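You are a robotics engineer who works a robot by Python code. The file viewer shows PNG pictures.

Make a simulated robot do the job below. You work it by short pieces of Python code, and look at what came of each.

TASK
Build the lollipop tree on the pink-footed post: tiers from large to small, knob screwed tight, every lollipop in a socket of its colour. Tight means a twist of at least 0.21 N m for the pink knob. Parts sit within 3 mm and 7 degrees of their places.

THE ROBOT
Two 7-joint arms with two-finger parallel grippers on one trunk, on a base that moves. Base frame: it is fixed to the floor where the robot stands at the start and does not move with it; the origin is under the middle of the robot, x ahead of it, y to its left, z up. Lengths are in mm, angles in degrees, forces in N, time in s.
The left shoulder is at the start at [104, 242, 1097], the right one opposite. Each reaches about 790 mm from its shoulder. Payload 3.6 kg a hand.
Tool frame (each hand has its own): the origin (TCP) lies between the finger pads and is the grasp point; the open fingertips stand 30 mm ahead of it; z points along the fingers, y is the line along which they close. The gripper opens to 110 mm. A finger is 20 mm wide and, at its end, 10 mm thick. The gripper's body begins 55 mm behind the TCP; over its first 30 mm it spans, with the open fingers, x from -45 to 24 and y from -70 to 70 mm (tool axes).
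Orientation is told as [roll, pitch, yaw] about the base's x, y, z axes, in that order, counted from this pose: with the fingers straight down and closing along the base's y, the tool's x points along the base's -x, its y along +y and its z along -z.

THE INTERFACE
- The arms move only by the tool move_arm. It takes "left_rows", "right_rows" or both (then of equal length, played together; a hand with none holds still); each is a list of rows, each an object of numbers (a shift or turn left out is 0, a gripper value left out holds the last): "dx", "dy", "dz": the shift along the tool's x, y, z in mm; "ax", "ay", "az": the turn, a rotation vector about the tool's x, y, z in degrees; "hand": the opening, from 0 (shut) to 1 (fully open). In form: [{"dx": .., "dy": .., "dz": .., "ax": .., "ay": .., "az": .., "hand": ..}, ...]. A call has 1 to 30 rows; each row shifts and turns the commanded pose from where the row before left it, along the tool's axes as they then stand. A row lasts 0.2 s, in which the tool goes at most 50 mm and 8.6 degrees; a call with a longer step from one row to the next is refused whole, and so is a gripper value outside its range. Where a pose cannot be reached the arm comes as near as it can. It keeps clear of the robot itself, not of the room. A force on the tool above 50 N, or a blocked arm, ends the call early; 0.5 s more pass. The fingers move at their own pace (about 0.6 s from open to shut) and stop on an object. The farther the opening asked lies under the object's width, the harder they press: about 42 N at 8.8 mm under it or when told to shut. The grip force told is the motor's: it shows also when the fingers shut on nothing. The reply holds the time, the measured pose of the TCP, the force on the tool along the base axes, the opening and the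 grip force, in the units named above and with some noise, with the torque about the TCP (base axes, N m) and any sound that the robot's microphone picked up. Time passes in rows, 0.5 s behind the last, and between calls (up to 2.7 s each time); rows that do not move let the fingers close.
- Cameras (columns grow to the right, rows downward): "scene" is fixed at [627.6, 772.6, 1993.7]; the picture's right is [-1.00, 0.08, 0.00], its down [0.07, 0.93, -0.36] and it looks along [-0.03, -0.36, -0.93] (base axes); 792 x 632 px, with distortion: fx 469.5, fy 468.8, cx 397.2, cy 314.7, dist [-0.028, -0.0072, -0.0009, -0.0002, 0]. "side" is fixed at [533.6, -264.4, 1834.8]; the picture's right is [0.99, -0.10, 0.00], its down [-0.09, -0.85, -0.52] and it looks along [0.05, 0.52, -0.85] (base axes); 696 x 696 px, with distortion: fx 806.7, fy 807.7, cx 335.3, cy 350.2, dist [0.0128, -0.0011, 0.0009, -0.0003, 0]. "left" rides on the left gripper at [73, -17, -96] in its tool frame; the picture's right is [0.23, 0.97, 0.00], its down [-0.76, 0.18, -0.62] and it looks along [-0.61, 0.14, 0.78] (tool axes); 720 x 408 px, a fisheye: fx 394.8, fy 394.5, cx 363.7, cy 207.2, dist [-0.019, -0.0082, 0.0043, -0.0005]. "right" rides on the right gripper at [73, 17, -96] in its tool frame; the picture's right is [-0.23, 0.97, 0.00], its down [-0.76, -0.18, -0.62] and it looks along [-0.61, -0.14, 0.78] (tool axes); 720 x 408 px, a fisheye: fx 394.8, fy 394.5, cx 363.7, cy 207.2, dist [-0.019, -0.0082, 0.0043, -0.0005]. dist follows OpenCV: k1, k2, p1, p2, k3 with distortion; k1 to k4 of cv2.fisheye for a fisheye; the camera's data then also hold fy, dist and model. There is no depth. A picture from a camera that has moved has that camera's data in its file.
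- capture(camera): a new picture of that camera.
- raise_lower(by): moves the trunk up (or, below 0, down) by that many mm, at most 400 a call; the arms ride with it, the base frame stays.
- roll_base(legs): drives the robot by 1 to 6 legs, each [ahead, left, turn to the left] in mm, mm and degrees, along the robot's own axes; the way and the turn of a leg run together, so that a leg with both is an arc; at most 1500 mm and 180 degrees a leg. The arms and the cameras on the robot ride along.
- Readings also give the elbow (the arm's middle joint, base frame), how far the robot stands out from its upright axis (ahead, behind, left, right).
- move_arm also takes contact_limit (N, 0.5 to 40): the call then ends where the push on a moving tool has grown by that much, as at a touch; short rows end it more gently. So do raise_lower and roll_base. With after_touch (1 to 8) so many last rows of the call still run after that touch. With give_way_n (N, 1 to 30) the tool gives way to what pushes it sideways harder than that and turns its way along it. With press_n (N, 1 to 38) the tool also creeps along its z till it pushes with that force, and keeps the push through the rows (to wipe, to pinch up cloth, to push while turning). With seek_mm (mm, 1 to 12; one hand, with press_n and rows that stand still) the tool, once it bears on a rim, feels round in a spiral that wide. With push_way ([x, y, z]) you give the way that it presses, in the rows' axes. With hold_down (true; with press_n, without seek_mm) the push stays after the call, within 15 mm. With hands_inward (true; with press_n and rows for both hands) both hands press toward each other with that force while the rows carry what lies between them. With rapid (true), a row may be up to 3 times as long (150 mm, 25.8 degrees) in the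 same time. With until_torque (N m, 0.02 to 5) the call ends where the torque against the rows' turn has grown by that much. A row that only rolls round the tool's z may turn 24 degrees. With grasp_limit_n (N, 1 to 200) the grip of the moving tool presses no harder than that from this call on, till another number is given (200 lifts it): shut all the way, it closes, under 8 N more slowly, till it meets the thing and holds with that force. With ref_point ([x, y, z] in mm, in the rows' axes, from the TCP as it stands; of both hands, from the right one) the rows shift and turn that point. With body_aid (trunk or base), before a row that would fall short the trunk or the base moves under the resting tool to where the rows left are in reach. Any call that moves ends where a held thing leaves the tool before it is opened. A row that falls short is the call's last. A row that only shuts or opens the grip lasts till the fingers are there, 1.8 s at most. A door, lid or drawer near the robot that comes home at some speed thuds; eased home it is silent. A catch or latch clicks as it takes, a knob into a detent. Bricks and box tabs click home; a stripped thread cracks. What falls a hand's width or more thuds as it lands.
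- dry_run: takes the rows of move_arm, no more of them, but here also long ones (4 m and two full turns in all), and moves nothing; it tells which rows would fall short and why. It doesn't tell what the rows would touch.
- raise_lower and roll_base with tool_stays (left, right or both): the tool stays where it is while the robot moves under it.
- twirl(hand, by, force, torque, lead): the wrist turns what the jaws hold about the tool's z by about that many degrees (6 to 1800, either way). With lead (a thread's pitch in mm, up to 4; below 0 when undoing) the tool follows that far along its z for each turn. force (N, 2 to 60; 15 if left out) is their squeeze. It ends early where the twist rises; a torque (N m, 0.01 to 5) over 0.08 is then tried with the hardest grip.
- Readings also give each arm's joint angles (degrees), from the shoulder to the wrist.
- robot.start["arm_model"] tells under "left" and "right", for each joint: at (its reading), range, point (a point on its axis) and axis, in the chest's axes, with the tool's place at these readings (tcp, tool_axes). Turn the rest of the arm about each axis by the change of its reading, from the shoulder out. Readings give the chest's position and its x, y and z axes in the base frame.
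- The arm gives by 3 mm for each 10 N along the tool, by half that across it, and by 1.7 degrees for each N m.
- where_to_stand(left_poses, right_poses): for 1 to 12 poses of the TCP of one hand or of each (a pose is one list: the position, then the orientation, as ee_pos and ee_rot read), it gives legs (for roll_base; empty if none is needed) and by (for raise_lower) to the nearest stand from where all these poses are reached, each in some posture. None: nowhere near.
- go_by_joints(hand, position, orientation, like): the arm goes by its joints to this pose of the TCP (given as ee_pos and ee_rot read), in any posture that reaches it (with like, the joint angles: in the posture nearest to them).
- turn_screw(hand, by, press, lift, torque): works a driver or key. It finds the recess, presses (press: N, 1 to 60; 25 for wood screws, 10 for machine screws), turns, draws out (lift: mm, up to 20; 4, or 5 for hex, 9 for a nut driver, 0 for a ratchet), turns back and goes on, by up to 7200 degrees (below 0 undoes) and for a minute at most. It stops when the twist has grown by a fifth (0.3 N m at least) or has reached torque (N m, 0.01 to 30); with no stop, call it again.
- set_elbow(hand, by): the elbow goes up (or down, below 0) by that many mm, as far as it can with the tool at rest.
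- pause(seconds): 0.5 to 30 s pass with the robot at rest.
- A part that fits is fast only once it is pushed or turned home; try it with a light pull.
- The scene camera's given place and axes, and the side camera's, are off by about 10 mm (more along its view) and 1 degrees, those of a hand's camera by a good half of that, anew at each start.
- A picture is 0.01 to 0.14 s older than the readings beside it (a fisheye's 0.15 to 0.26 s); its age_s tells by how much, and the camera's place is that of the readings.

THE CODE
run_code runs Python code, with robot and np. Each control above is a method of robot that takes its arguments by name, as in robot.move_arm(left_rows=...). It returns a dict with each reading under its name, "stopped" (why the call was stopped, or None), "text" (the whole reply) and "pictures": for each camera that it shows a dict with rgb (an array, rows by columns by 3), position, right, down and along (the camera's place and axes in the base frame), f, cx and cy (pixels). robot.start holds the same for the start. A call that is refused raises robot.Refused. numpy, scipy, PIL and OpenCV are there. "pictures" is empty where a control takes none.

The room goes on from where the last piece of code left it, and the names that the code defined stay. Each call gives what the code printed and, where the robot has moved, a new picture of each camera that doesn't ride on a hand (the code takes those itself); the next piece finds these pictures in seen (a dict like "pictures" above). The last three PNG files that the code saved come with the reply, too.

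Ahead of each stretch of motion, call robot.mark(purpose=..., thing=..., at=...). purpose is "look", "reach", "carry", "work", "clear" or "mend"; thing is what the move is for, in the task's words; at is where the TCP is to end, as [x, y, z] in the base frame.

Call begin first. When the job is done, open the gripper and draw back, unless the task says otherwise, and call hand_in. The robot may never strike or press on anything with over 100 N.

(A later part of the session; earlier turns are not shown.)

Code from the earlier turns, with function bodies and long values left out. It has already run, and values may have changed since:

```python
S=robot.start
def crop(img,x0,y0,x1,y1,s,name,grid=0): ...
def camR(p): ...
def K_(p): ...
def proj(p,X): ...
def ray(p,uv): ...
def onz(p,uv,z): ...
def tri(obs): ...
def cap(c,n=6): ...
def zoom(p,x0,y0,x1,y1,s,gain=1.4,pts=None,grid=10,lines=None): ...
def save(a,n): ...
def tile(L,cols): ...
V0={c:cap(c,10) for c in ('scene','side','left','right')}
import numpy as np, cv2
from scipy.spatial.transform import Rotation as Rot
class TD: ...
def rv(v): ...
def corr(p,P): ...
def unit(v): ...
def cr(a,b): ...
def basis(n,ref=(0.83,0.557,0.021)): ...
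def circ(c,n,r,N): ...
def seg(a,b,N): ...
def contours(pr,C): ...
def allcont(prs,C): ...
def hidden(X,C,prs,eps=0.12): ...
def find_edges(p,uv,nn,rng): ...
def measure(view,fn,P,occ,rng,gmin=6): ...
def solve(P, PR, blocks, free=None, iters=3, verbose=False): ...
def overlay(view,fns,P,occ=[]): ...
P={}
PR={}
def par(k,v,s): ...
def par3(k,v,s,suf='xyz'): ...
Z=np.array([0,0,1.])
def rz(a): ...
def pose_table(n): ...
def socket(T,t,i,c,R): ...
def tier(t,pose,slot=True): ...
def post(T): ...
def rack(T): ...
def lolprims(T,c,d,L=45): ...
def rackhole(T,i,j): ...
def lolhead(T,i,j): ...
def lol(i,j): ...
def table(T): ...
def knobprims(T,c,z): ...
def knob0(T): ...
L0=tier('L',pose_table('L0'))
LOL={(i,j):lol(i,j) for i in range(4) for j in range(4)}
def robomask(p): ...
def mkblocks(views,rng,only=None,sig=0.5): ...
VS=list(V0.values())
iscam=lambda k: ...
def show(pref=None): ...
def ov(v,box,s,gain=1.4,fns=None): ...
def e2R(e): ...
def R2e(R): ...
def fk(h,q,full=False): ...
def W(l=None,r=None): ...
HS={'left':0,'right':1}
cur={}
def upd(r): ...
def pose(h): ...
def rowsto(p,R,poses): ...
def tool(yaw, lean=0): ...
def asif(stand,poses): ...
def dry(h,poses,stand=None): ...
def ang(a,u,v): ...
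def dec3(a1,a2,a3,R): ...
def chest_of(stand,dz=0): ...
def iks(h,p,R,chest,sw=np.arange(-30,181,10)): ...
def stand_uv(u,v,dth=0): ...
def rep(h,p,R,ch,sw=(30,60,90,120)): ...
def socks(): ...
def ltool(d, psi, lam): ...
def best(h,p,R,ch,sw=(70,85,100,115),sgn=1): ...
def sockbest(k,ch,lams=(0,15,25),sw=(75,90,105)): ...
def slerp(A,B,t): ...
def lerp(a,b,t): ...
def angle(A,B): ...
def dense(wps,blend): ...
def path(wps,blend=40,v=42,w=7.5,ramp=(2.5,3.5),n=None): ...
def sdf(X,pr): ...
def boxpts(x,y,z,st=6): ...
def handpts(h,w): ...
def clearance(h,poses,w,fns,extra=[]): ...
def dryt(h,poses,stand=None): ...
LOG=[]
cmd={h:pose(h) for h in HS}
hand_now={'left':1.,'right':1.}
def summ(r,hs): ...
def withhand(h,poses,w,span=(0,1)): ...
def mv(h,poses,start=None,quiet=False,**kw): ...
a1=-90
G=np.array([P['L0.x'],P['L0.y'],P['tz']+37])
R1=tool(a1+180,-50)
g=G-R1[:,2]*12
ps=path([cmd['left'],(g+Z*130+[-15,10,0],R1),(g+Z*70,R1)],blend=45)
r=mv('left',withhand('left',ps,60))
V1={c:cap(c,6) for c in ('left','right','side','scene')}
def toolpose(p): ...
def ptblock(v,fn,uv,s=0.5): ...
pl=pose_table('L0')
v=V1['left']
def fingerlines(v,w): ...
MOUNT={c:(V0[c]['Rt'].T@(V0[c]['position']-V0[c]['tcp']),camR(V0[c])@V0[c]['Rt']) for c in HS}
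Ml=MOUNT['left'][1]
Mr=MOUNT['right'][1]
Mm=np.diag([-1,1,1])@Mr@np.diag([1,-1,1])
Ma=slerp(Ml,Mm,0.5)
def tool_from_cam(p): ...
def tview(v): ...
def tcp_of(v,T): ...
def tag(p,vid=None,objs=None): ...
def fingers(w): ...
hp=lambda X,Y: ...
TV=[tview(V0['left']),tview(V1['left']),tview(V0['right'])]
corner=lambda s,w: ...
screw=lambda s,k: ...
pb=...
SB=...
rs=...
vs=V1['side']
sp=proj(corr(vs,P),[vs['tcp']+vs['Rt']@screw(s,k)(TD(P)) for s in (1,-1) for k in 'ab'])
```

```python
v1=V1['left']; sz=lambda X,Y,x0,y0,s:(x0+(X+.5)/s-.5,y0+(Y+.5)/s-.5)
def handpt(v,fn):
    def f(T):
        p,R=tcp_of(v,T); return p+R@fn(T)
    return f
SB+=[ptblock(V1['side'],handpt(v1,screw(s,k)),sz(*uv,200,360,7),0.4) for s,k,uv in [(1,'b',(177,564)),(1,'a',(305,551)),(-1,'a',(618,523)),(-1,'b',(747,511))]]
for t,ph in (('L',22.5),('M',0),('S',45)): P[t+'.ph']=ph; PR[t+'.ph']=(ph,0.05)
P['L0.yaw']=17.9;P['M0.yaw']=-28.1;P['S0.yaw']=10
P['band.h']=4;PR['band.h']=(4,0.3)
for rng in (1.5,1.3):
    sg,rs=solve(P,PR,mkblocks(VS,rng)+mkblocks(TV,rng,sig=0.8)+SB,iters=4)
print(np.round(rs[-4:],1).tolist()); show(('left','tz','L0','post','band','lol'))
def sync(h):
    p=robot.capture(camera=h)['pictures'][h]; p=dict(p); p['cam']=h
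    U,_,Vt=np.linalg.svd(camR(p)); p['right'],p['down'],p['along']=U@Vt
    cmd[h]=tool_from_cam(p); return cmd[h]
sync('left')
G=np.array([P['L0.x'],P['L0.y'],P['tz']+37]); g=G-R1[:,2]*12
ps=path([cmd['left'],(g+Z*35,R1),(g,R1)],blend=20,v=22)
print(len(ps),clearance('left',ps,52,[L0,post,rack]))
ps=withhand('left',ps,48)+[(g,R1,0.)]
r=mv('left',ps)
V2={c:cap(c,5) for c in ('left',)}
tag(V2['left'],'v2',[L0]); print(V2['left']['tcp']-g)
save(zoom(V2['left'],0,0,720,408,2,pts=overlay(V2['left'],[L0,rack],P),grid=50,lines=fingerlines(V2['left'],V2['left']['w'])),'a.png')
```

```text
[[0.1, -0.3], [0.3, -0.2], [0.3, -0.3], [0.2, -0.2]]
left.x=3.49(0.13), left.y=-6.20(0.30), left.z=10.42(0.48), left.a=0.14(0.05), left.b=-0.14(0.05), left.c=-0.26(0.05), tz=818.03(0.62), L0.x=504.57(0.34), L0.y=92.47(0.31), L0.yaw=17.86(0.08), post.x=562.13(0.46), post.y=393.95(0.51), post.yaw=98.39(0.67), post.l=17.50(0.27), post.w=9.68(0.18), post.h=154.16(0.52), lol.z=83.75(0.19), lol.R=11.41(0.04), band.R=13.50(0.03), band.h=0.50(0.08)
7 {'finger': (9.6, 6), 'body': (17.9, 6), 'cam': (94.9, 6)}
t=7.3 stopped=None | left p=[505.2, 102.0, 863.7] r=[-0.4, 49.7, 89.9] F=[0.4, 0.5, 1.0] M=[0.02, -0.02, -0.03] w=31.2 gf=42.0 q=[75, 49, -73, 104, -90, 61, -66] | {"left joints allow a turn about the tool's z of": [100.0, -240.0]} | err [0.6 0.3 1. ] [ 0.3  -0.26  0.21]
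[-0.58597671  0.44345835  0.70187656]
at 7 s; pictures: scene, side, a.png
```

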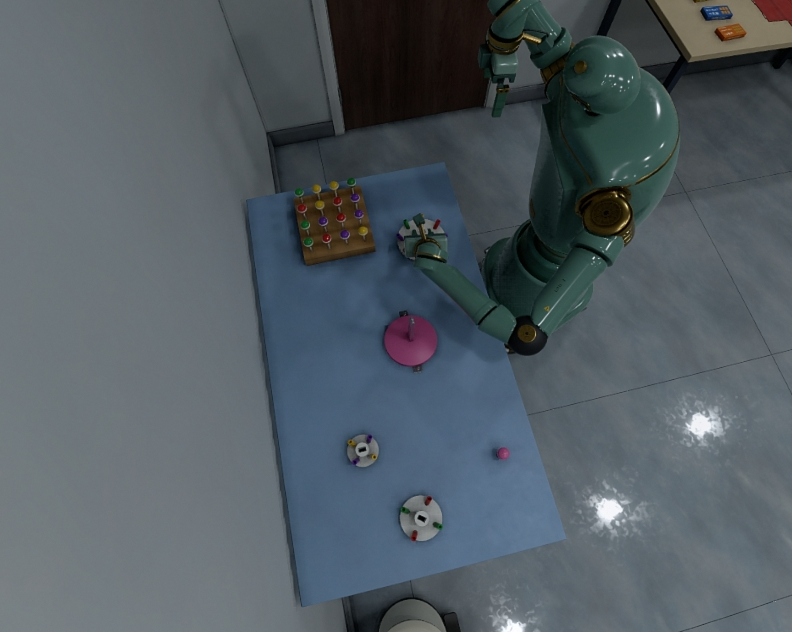

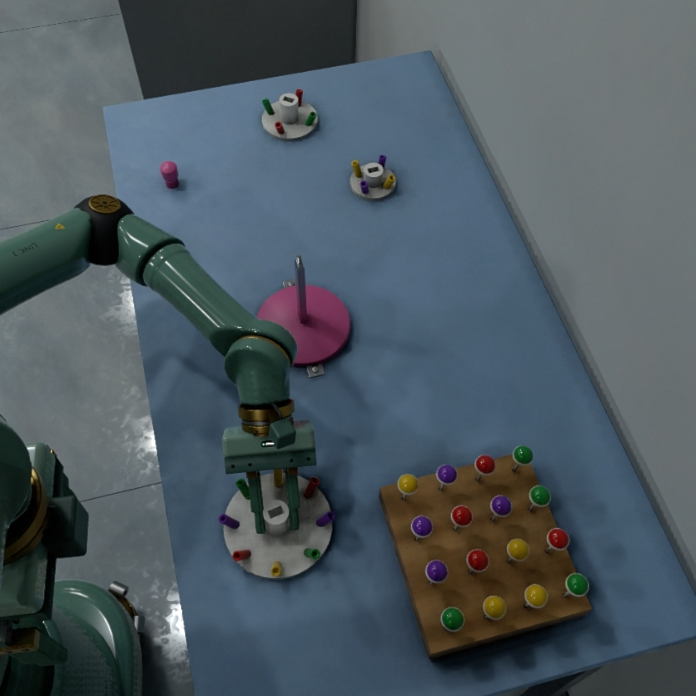

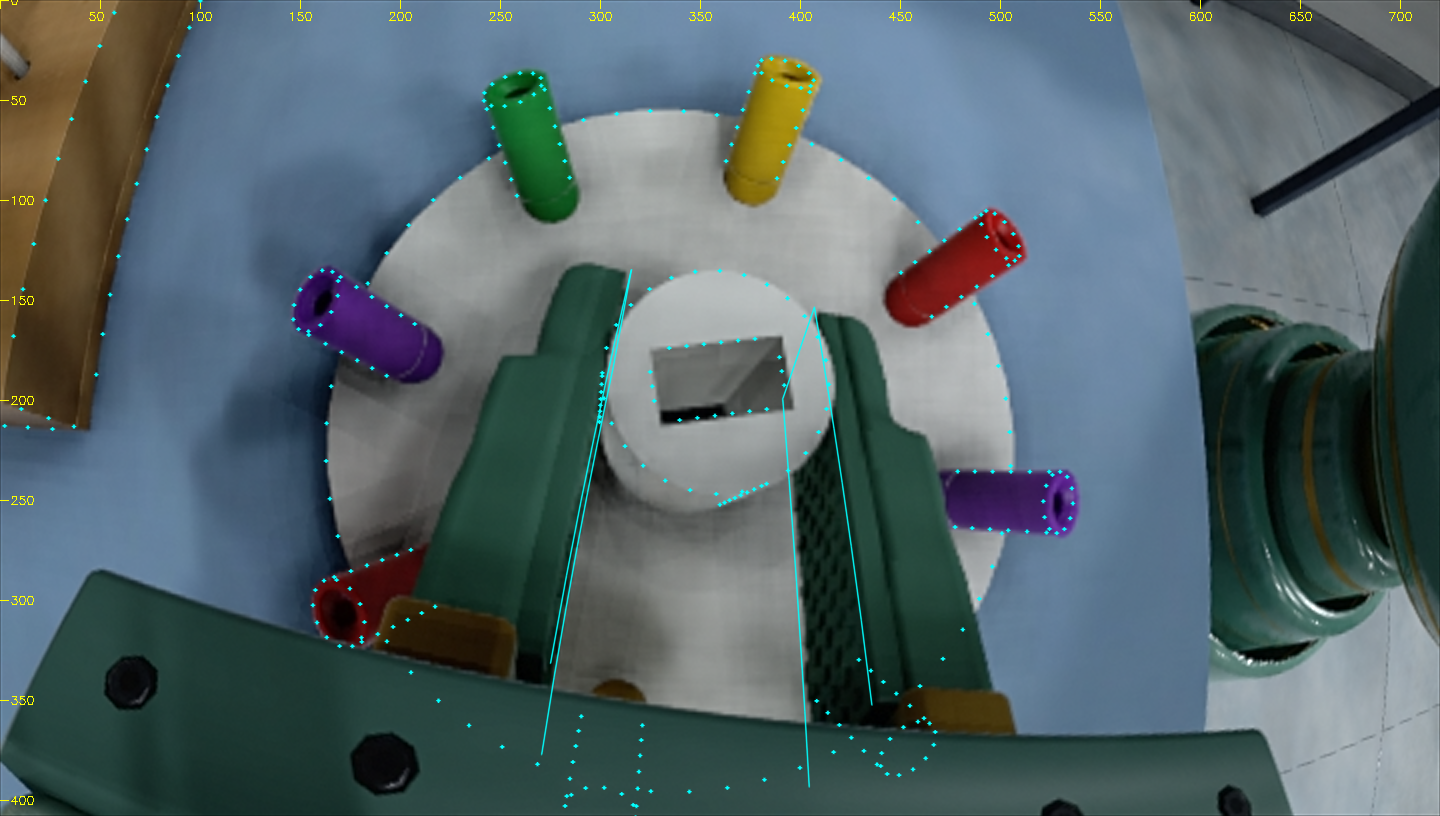

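```python
def handboxes(w):
    I=np.eye(3); B=lambda x,y,z:('box',np.array([np.mean(x),np.mean(y),np.mean(z)]),I,np.abs(np.array([x[1]-x[0],y[1]-y[0],z[1]-z[0]]))/2,dict(off=1))
    o=[B((-45,22.5),(-58,58),(-85,-55))]
    for s in (1,-1): o+=[B((-10,10),(s*w/2,s*(w/2+10.5)),(0,30)),B((-10,10),(s*w/2,s*(w/2+15)),(-50,2)),B((-12,13),(s*(w/2+2),s*(w/2+17)),(-55,-46))]
    return o
_hm={}
def handmask(v,w):
    key=(v['cam'],round(w))
    if key not in _hm:
        q=corr(tview(v),P); U,Vv=np.meshgrid(np.arange(0,720,2)+.5,np.arange(0,408,2)+.5)
        X=q['position']+400*ray(q,np.c_[U.ravel(),Vv.ravel()])
        m=hidden(X,q['position'],handboxes(round(w))).reshape(U.shape).astype(np.uint8)
        _hm[key]=cv2.dilate(cv2.resize(m,(720,408),interpolation=cv2.INTER_NEAREST),np.ones((7,7),np.uint8))>0
    return _hm[key]
def tag(p,vid=None,objs=None):
    c=p['cam']; p['mask']=robomask(p)
    if c in HS:
        p['tcp'],p['Rt']=tool_from_cam(p); p['w']=cur[c+'_gripper_width']; p['mask']=p['mask']|handmask(p,p['w'])
        if vid:
            p['id']=vid; par3(vid,(0,0,0),0.35); par3(vid,(0,0,0),0.06,'abc')
    if objs is not None: p['objs']=objs
    return p
def inhand(n,c0,R0,s=3,sa=3):
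    par3(n,c0,s); par3(n,(0,0,0),sa,'abc')
    return lambda T:(T.v(n),rv(T.v(n,'abc'))@R0)
def held(v,pf):
    def f(T):
        p,R=tcp_of(v,T); c,Ro=pf(T); return p+R@c,R@Ro
    return f
v=tag(V2['left'],'v2'); c,Ro=pl(TD(P))
hL=inhand('hL',v['Rt'].T@(c-v['tcp']),v['Rt'].T@Ro)
v['objs']=[tier('L',held(v,hL)),rack]
VS.append(v)
for rng in (3,2,1.5):
    sg,rs=solve(P,PR,mkblocks(VS[:-1],1.3)+mkblocks([v],rng)+mkblocks(TV,1.3,sig=0.8)+SB,iters=3)
show(('left','tz','hL','v2','th','rh','sl','sw','zt','tilt','rs','L.','post'))
c,Ro=held(v,hL)(TD(P)); print(c,Rot.from_matrix(Ro).as_euler('xyz',degrees=True))
def tool_for(pf,c,Ro):
    ch,Rh=pf(TD(P)); R=Ro@Rh.T; return c-R@ch,R
pc=np.array([P['post.x'],P['post.y'],P['tz']]); Rp=rz(P['post.yaw'])
sync('left')
dirn=unit(np.r_[pc[:2]-c[:2],0])
w1=(cmd['left'][0]+Z*110,cmd['left'][1]); w2=tool_for(hL,pc+Z*190-dirn*125,rz(-12)@Rp)
ps=path([cmd['left'],w1,w2],blend=[(80,100)])
print(len(ps),dryt('left',ps),clearance('left',ps,32,[post,rack]))
vv=dict(tview(v)); q=corr(vv,P); print(proj(q,(pc+Z*160-w2[0])@w2[1]))
```

```text
left.x=3.49(0.13), left.y=-6.19(0.29), left.z=10.44(0.46), left.a=0.14(0.05), left.b=-0.14(0.05), left.c=-0.25(0.05), tz=818.05(0.60), th=8.04(0.18), rh=15.97(0.04), sl=18.64(0.14), sw=10.56(0.09), zt=31.72(0.17), tilt=27.44(0.28), rs=5.77(0.02), L.R=69.93(0.09), L.H=50.26(0.23), L.rt=68.08(0.09), L.ph=22.50(0.05), post.x=562.15(0.44), post.y=393.97(0.49), post.yaw=98.42(0.67), post.l=17.50(0.27), post.w=9.66(0.18), post.h=154.12(0.52), sw.x=22.45(0.40), sw.z=-63.56(0.47), sw.a=25.19(0.14), sw.b=45.95(0.23), v2.x=0.03(0.30), v2.y=-0.04(0.27), v2.z=-0.02(0.31), v2.a=0.00(0.06), v2.b=-0.00(0.06), v2.c=-0.01(0.06), hL.x=-27.92(0.31), hL.y=0.13(0.06), hL.z=36.17(0.46), hL.a=-0.04(0.08), hL.b=0.21(0.09), hL.c=0.08(0.08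)
[504.00689175  92.41279093 818.76219074] [-0.20898204  0.02545608 17.78103055]
15 every row is in reach {'finger': (26.1, 0), 'body': (54.0, 0), 'cam': (150.6, 0)}
[[ 92.36873285 224.50046648]]
at 7 s; pictures: scene, side
```

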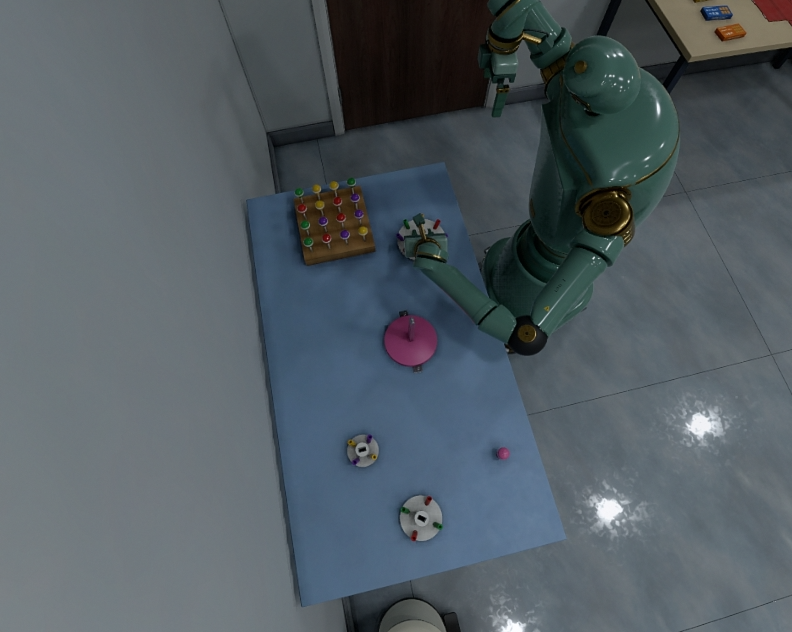

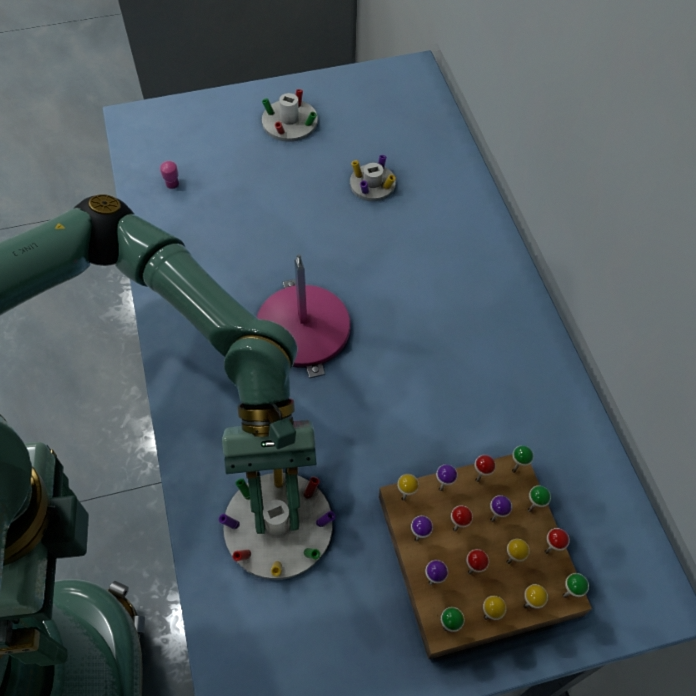

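```python
robot.mark(purpose='carry',thing='large tier',at=tool_for(hL,pc+Z*22,Rp)[0].round().tolist())
r=mv('left',ps)
V3={c:cap(c,5) for c in ('left','right','side','scene')}
v=tag(V3['left'],'v3'); tag(V3['right'],'v3r'); tag(V3['side']); tag(V3['scene'])
print(v['tcp']-cmd['left'][0])
tl=tier('L',held(v,hL))
save(zoom(v,0,0,720,408,2,pts=overlay(v,[tl,post],P),grid=50),'a.png')
save(tile([zoom(v,50,190,230,290,7,grid=10),zoom(v,50,190,230,290,7,pts=overlay(v,[tl,post],P),grid=10)],1),'b.png')
```

```text
t=10.8 stopped=None | left p=[528.4, 275.6, 1054.3] r=[-0.2, 49.7, 158.9] F=[-1.1, -0.4, -1.7] M=[0.03, 0.02, 0.0] w=31.1 gf=41.9 q=[94, 74, -61, 129, -130, 77, 15] | {"left joints allow a turn about the tool's z of": [190.0, -190.0]} | err [-1.2  0.9  1.6] [ 0.01 -0.03  0.38]
[ 0.4341509  -0.19095011  0.29345982]
at 11 s; pictures: scene, side, a.png, b.png
```

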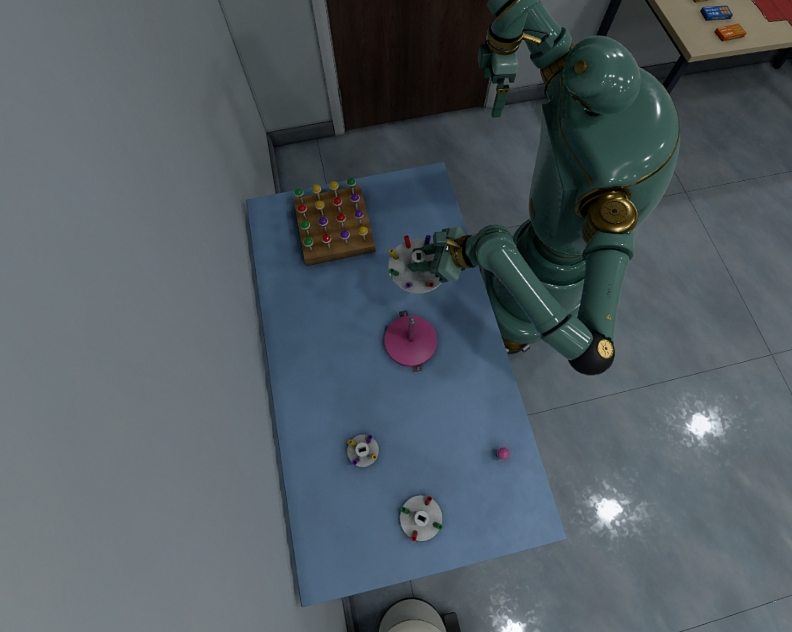

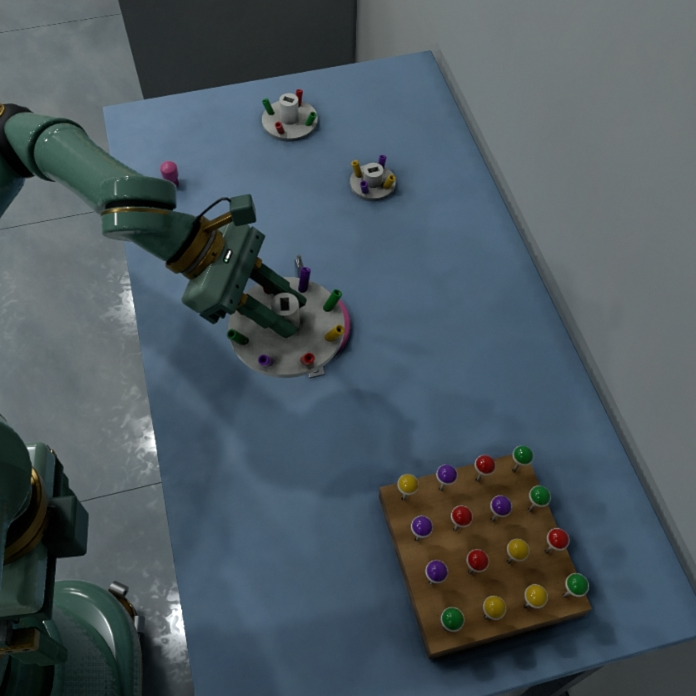

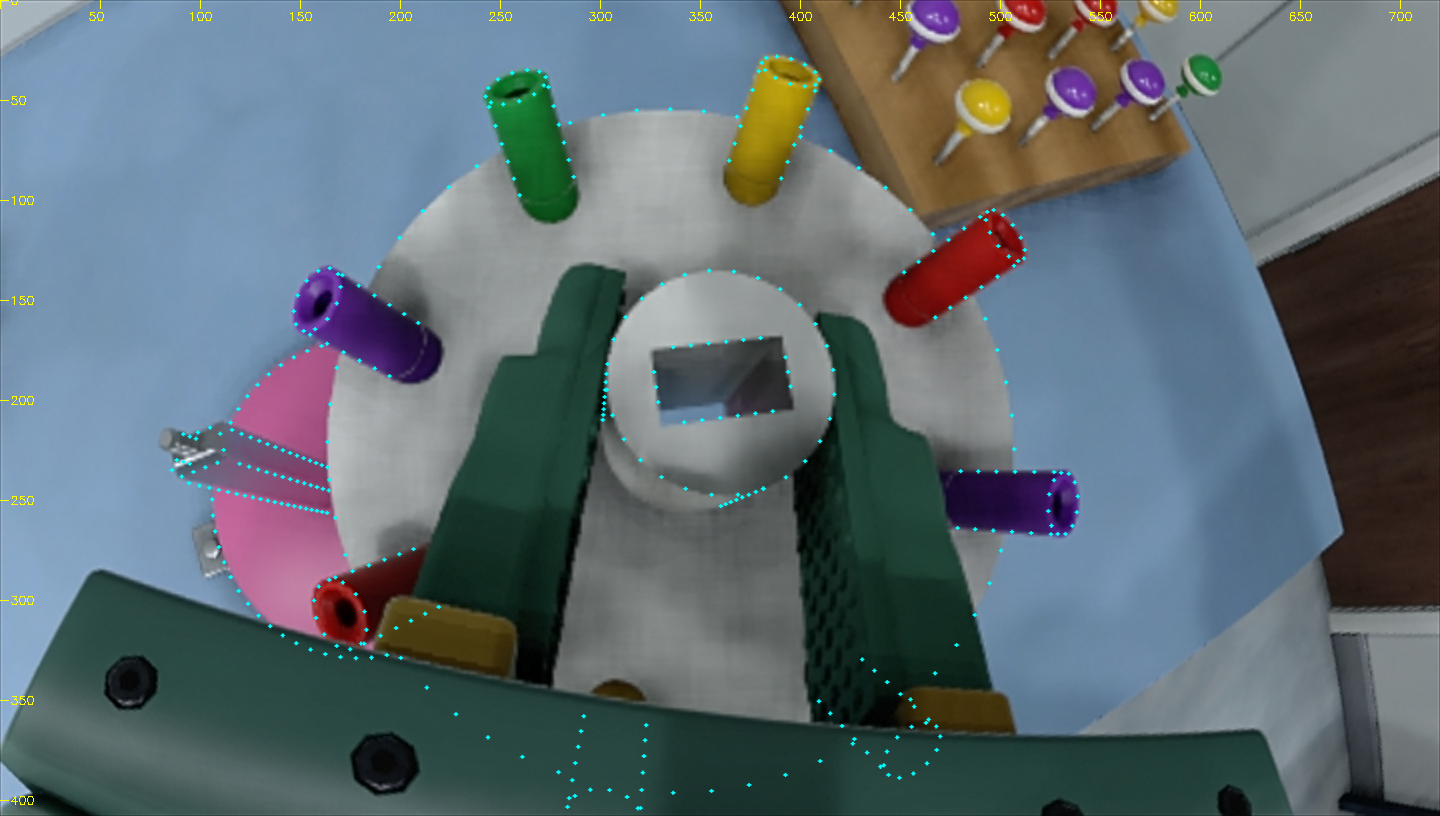

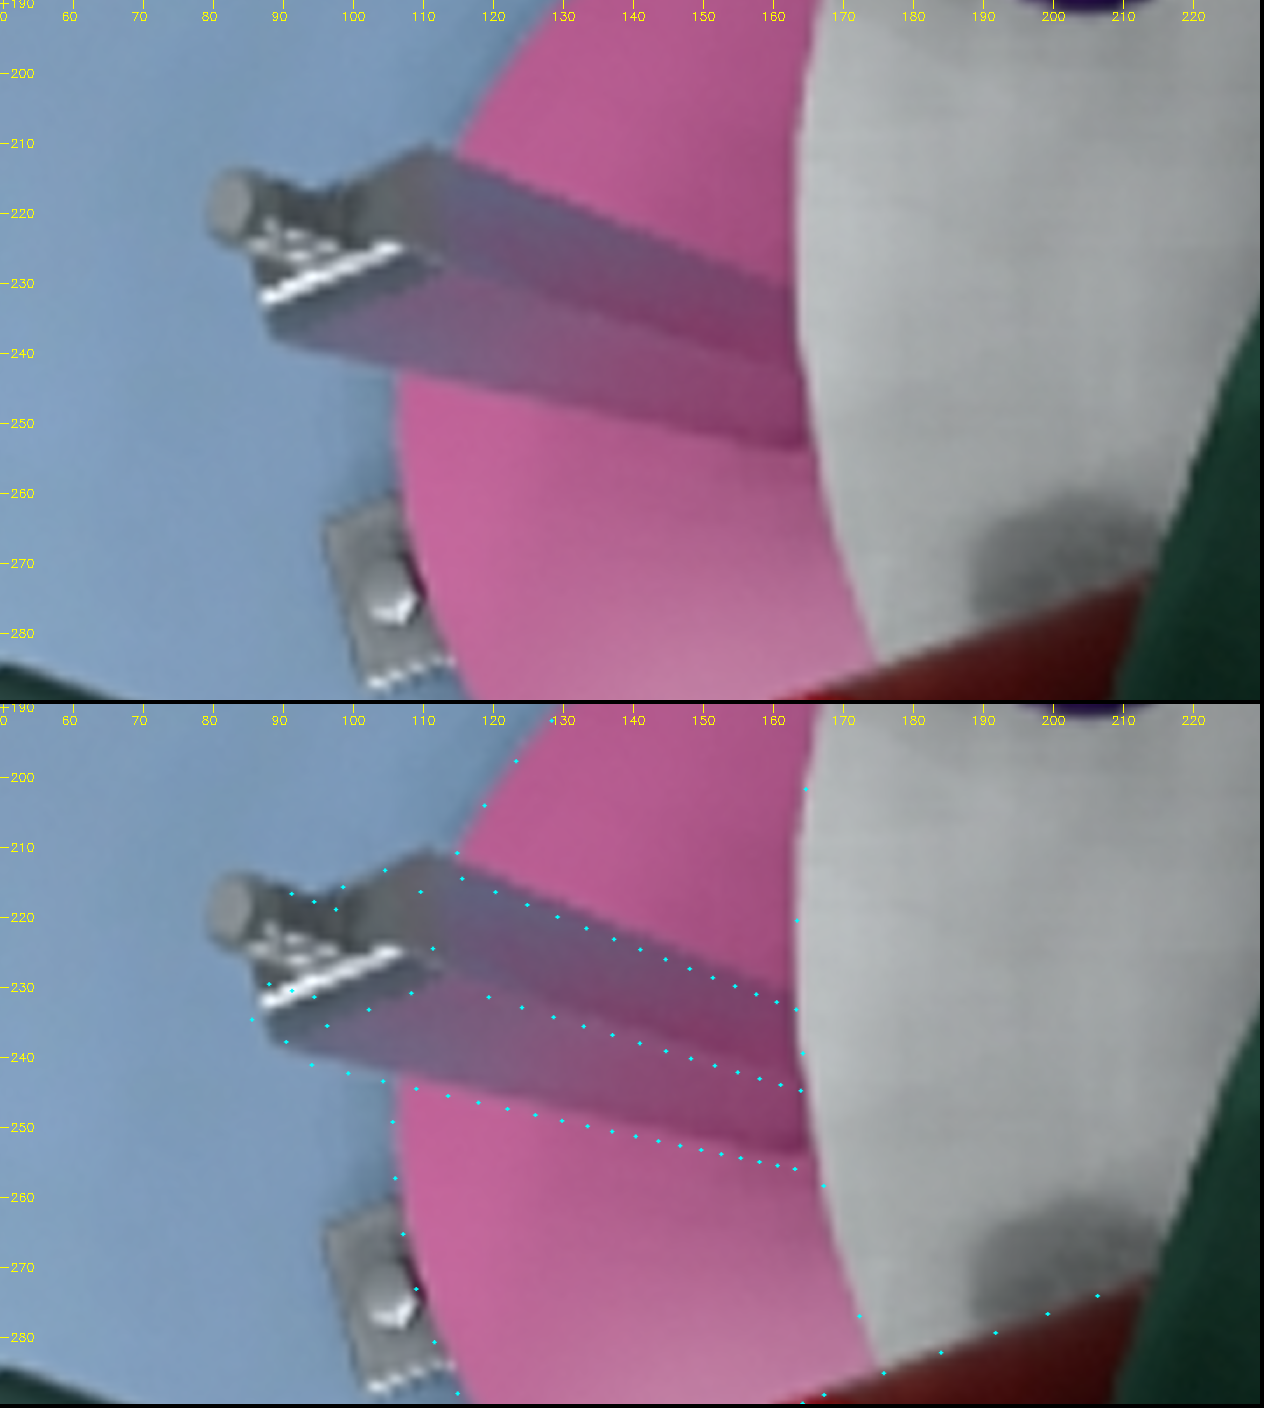

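```python
def post(T):
    c=np.array([T['post.x'],T['post.y'],T['tz']]); h0=T['foot.h']; h=T['post.h']
    return [('cyl',c,c+Z*h0,T['foot.R'],dict(N=60,e='ab')),('box',c+Z*(h+22)/2,rz(T['post.yaw']),np.array([T['post.l']/2,T['post.w']/2,(h-22)/2]),dict(M=(4,2,24),ax=(2,))),('cyl',c+Z*(h+2),c+Z*(h+T['stud.h']),T['stud.r'],dict(e='bs',M=3,N=12))]
for v_ in VS:
    v_['objs']=[post if getattr(f,'__name__','')=='post' else f for f in v_['objs']]
P['stud.h']=16;PR['stud.h']=(16,4);PR['post.h']=(154,1);PR['post.yaw']=(98.6,3)
v=V3['left']; v['objs']=[tl,post,rack,table]+[LOL[k] for k in [(0,3),(0,2),(0,1),(0,0),(1,3),(1,2),(1,1)]]
V3['side']['objs']=[tl];V3['scene']['objs']=[tl,post];V3['right']['objs']=[tl,post,rack,table]+list(LOL.values())
new=list(V3.values())
for rng in (3,2,1.5,1.3):
    sg,rs=solve(P,PR,mkblocks(VS,1.3)+mkblocks(new,rng)+mkblocks(TV,1.3,sig=0.8)+SB,iters=3)
VS+=new
show(('left','right','tz','hL','v','sl','sw','tilt','post','stud','foot'))
save(tile([zoom(v,50,190,230,290,7,pts=overlay(v,[tl,post],P),grid=10),ov(V3['side'],(210,240,370,390),5)],1),'b.png')
save(tile([ov(V3['scene'],(375,225,455,380),6),ov(V3['right'],(520,40,720,250),5,gain=1.8)],2),'a.png')
```

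```text
left.x=3.53(0.11), left.y=-6.32(0.22), left.z=9.85(0.43), left.a=0.03(0.04), left.b=-0.14(0.04), left.c=-0.18(0.05), right.x=-0.72(0.15), right.y=-1.16(0.25), right.z=2.62(0.43), right.a=-0.01(0.05), right.b=-0.55(0.05), right.c=0.10(0.05), tz=818.25(0.54), sl=18.74(0.11), sw=10.61(0.07), tilt=28.00(0.21), post.x=562.60(0.34), post.y=394.18(0.36), post.yaw=97.57(0.50), post.l=17.90(0.24), post.w=9.83(0.12), post.h=154.03(0.97), foot.R=69.30(0.08), foot.h=11.65(0.19), stud.r=2.91(0.07), stud.h=16.52(1.01), v1.x=0.27(0.24), v1.y=-0.16(0.23), v1.z=0.02(0.24), v1.a=-0.09(0.04), v1.b=-0.13(0.04), v1.c=0.12(0.04), v0left.x=0.14(0.27), v0left.y=-0.18(0.26), v0left.z=-0.21(0.27), v0left.a=-0.03(0.04), v0left.b=0.02(0.04), v0left.c=0.08(0.04), v0right.x=-0.26(0.27), v0right.y=0.25(0.28), v0right.z=0.14(0.28), v0right.a=-0.03(0.04), v0right.b=0.02(0.04), v0right.c=-0.02(0.04), sw.x=22.74(0.37), sw.z=-63.94(0.42), sw.a=25.26(0.14), sw.b=46.06(0.23), v2.x=0.24(0.29), v2.y=0.02(0.26), v2.z=0.12(0.30), v2.a=-0.01(0.05), v2.b=-0.01(0.05), v2.c=-0.00(0.05), hL.x=-27.79(0.28), hL.y=0.09(0.05), hL.z=35.71(0.42), hL.a=-0.08(0.06), hL.b=0.06(0.06), hL.c=0.15(0.06), v3.x=-0.28(0.27), v3.y=0.23(0.24), v3.z=0.18(0.21), v3.a=0.05(0.04), v3.b=0.13(0.04), v3.c=-0.22(0.03), v3r.x=-0.11(0.26), v3r.y=-0.16(0.28), v3r.z=-0.25(0.26), v3r.a=-0.01(0.04), v3r.b=-0.00(0.04), v3r.c=0.03(0.04)
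at 11 s; pictures: b.png
```

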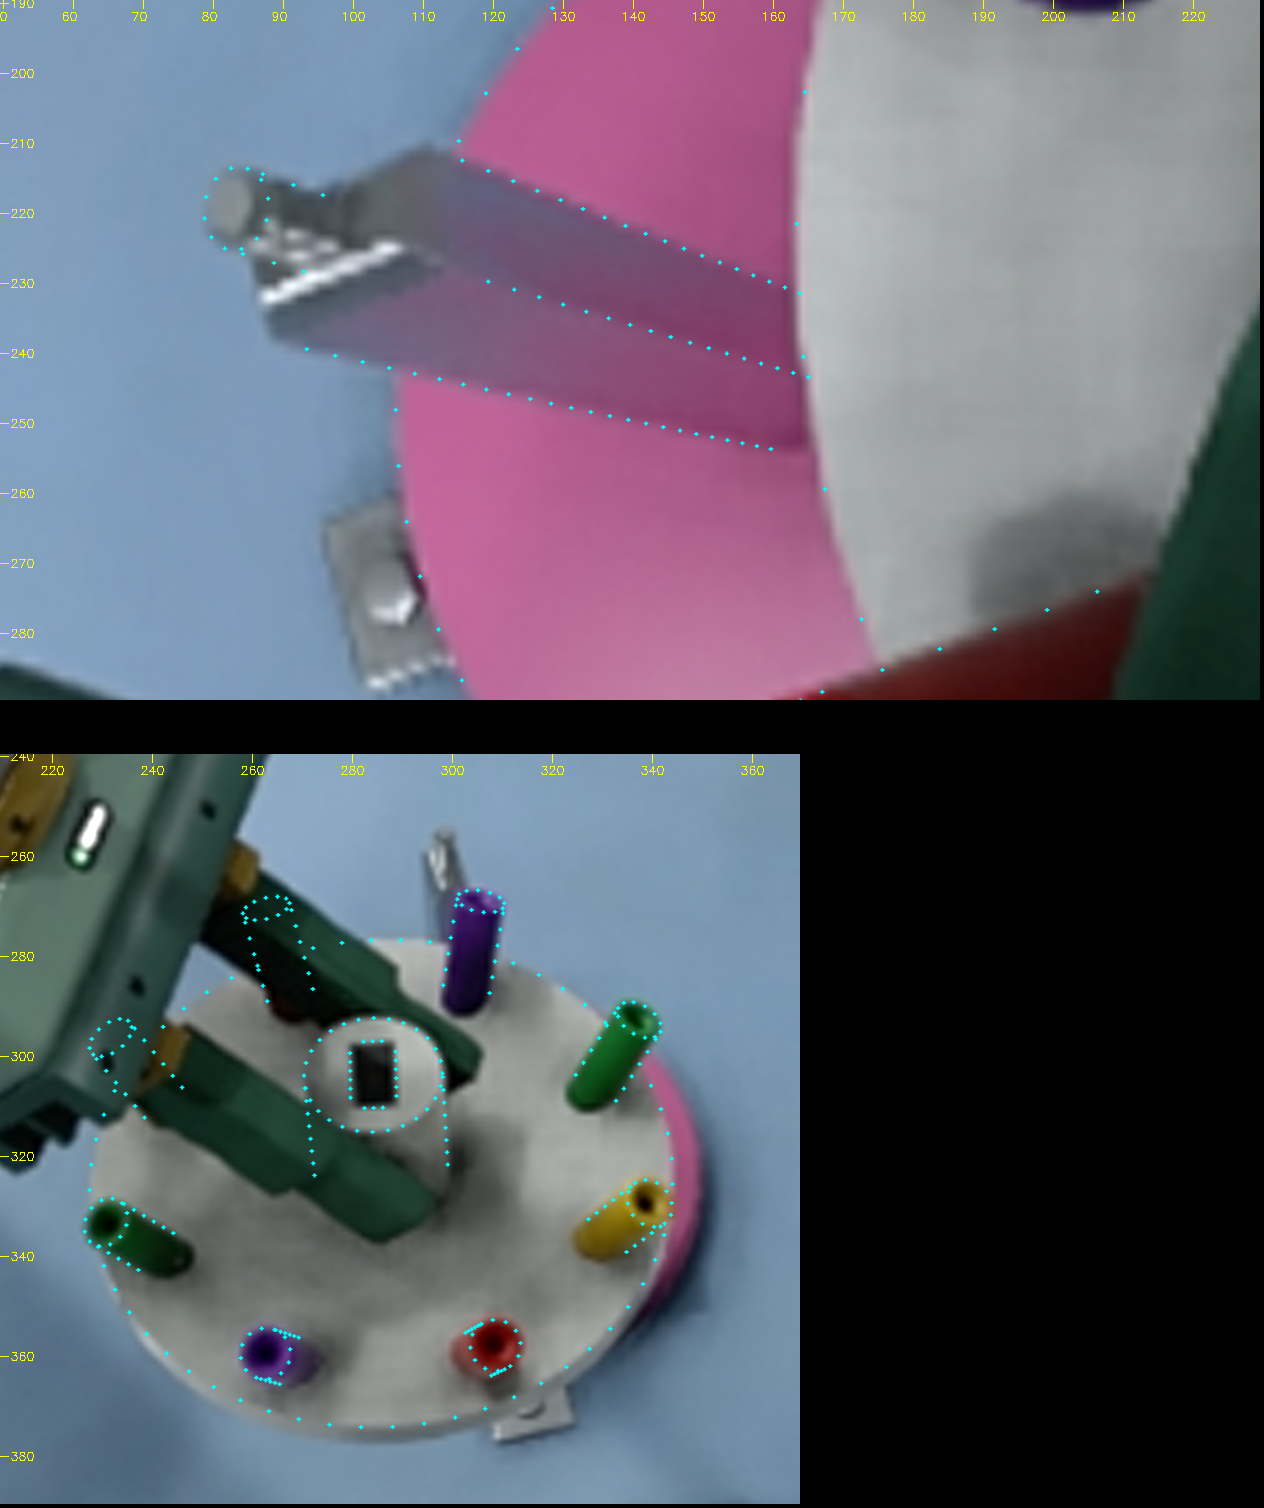

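```python
for k in PR:
    if k[0]=='v' and k[1].isdigit(): PR[k]=(0,0.5 if k[-1] in 'xyz' else 0.15)
for rng in (1.3,):
    sg,rs=solve(P,PR,mkblocks(VS,1.3)+mkblocks(TV,1.3,sig=0.8)+SB,iters=3)
show(('left','tz','hL','v','post','tilt'))
pc=np.array([P['post.x'],P['post.y'],P['tz']]); Rp=rz(98.5)
cmd['left']=tcp_of(v,TD(P))
w1=tool_for(hL,pc+Z*192-dirn*15,Rp); w2=tool_for(hL,pc+Z*179,Rp)
ps=path([cmd['left'],w1,w2],blend=[(30,19)],v=30)
print(len(ps),dryt('left',ps))
r=mv('left',ps)
V4={c:cap(c,5) for c in ('left','right','side','scene')}
v=tag(V4['left'],'v4'); tag(V4['right'],'v4r'); tag(V4['side']); tag(V4['scene'])
for k in PR:
    if k[0]=='v' and k[1].isdigit(): PR[k]=(0,0.5 if k[-1] in 'xyz' else 0.15)
print(v['tcp']-cmd['left'][0])
tl=tier('L',held(v,hL))
v['objs']=[tl,post,rack,table]+list(LOL.values())
V4['side']['objs']=[tl,post];V4['scene']['objs']=[tl,post];V4['right']['objs']=[tl,post,rack,table]+list(LOL.values())
new=list(V4.values())
for rng in (3,2,1.3):
    sg,rs=solve(P,PR,mkblocks(new,rng),free=lambda k:k.startswith('v4'),iters=3)
show(('v4',))
def rel(c,Ro): return (c-pc).round(2),Rot.from_matrix(Ro).as_euler('xyz',degrees=True).round(2)
print(rel(*held(v,hL)(TD(P))))
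save(ov(v,(0,0,720,408),2),'a.png')
save(tile([ov(V4['side'],(220,160,380,390),4),ov(V4['scene'],(365,275,455,380),8),ov(V4['right'],(560,40,720,250),4,gain=1.8),zoom(v,310,150,410,230,7)],2),'b.png')
```

```text
left.x=3.35(0.16), left.y=-6.24(0.28), left.z=10.09(0.48), left.a=0.06(0.07), left.b=-0.07(0.06), left.c=-0.23(0.06), tz=818.06(0.66), tilt=28.05(0.21), post.x=562.66(0.46), post.y=394.12(0.48), post.yaw=97.61(0.50), post.l=17.86(0.24), post.w=9.82(0.12), post.h=154.05(0.97), v1.x=0.17(0.32), v1.y=-0.07(0.32), v1.z=-0.02(0.33), v1.a=-0.13(0.08), v1.b=-0.24(0.07), v1.c=0.12(0.07), v0left.x=0.07(0.37), v0left.y=-0.32(0.36), v0left.z=-0.28(0.35), v0left.a=-0.05(0.05), v0left.b=-0.01(0.08), v0left.c=0.03(0.07), v0right.x=-0.28(0.37), v0right.y=0.45(0.38), v0right.z=0.23(0.37), v0right.a=-0.09(0.06), v0right.b=0.04(0.09), v0right.c=-0.00(0.08), v2.x=0.43(0.43), v2.y=0.07(0.38), v2.z=0.15(0.43), v2.a=-0.04(0.11), v2.b=-0.05(0.11), v2.c=-0.02(0.11), hL.x=-27.94(0.33), hL.y=0.14(0.06), hL.z=35.90(0.49), hL.a=-0.09(0.07), hL.b=0.09(0.09), hL.c=0.07(0.08), v3.x=-0.21(0.38), v3.y=0.11(0.34), v3.z=0.27(0.28), v3.a=0.13(0.07), v3.b=0.13(0.08), v3.c=-0.26(0.06), v3r.x=-0.17(0.35), v3r.y=-0.26(0.38), v3r.z=-0.35(0.35), v3r.a=-0.05(0.06), v3r.b=-0.00(0.09), v3r.c=0.06(0.08)
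8 every row is in reach
t=12.7 stopped=None | left p=[552.6, 396.5, 1041.9] r=[-0.5, 49.7, 170.5] F=[0.2, -0.3, -2.2] M=[-0.02, 0.03, -0.02] w=31.1 gf=42.3 q=[88, 84, -60, 118, -126, 69, 10] | {"left joints allow a turn about the tool's z of": [180.0, -160.0]} | err [-0.8  0.9  0.3] [0.18 0.06 0.09]
[-0.54185899 -0.42727239  0.63771925]
v4.x=0.22(0.09), v4.y=0.27(0.11), v4.z=-0.68(0.13), v4.a=0.04(0.02), v4.b=-0.22(0.03), v4.c=0.06(0.01), v4r.x=-0.28(0.31), v4r.y=0.03(0.37), v4r.z=0.06(0.31), v4r.a=-0.06(0.03), v4r.b=0.03(0.04), v4r.c=0.02(0.03)
(array([2.8000e-01, 1.6000e-01, 1.7905e+02]), array([-0.19, -0.2 , 98.63]))
at 13 s; pictures: scene, side, a.png, b.png
```

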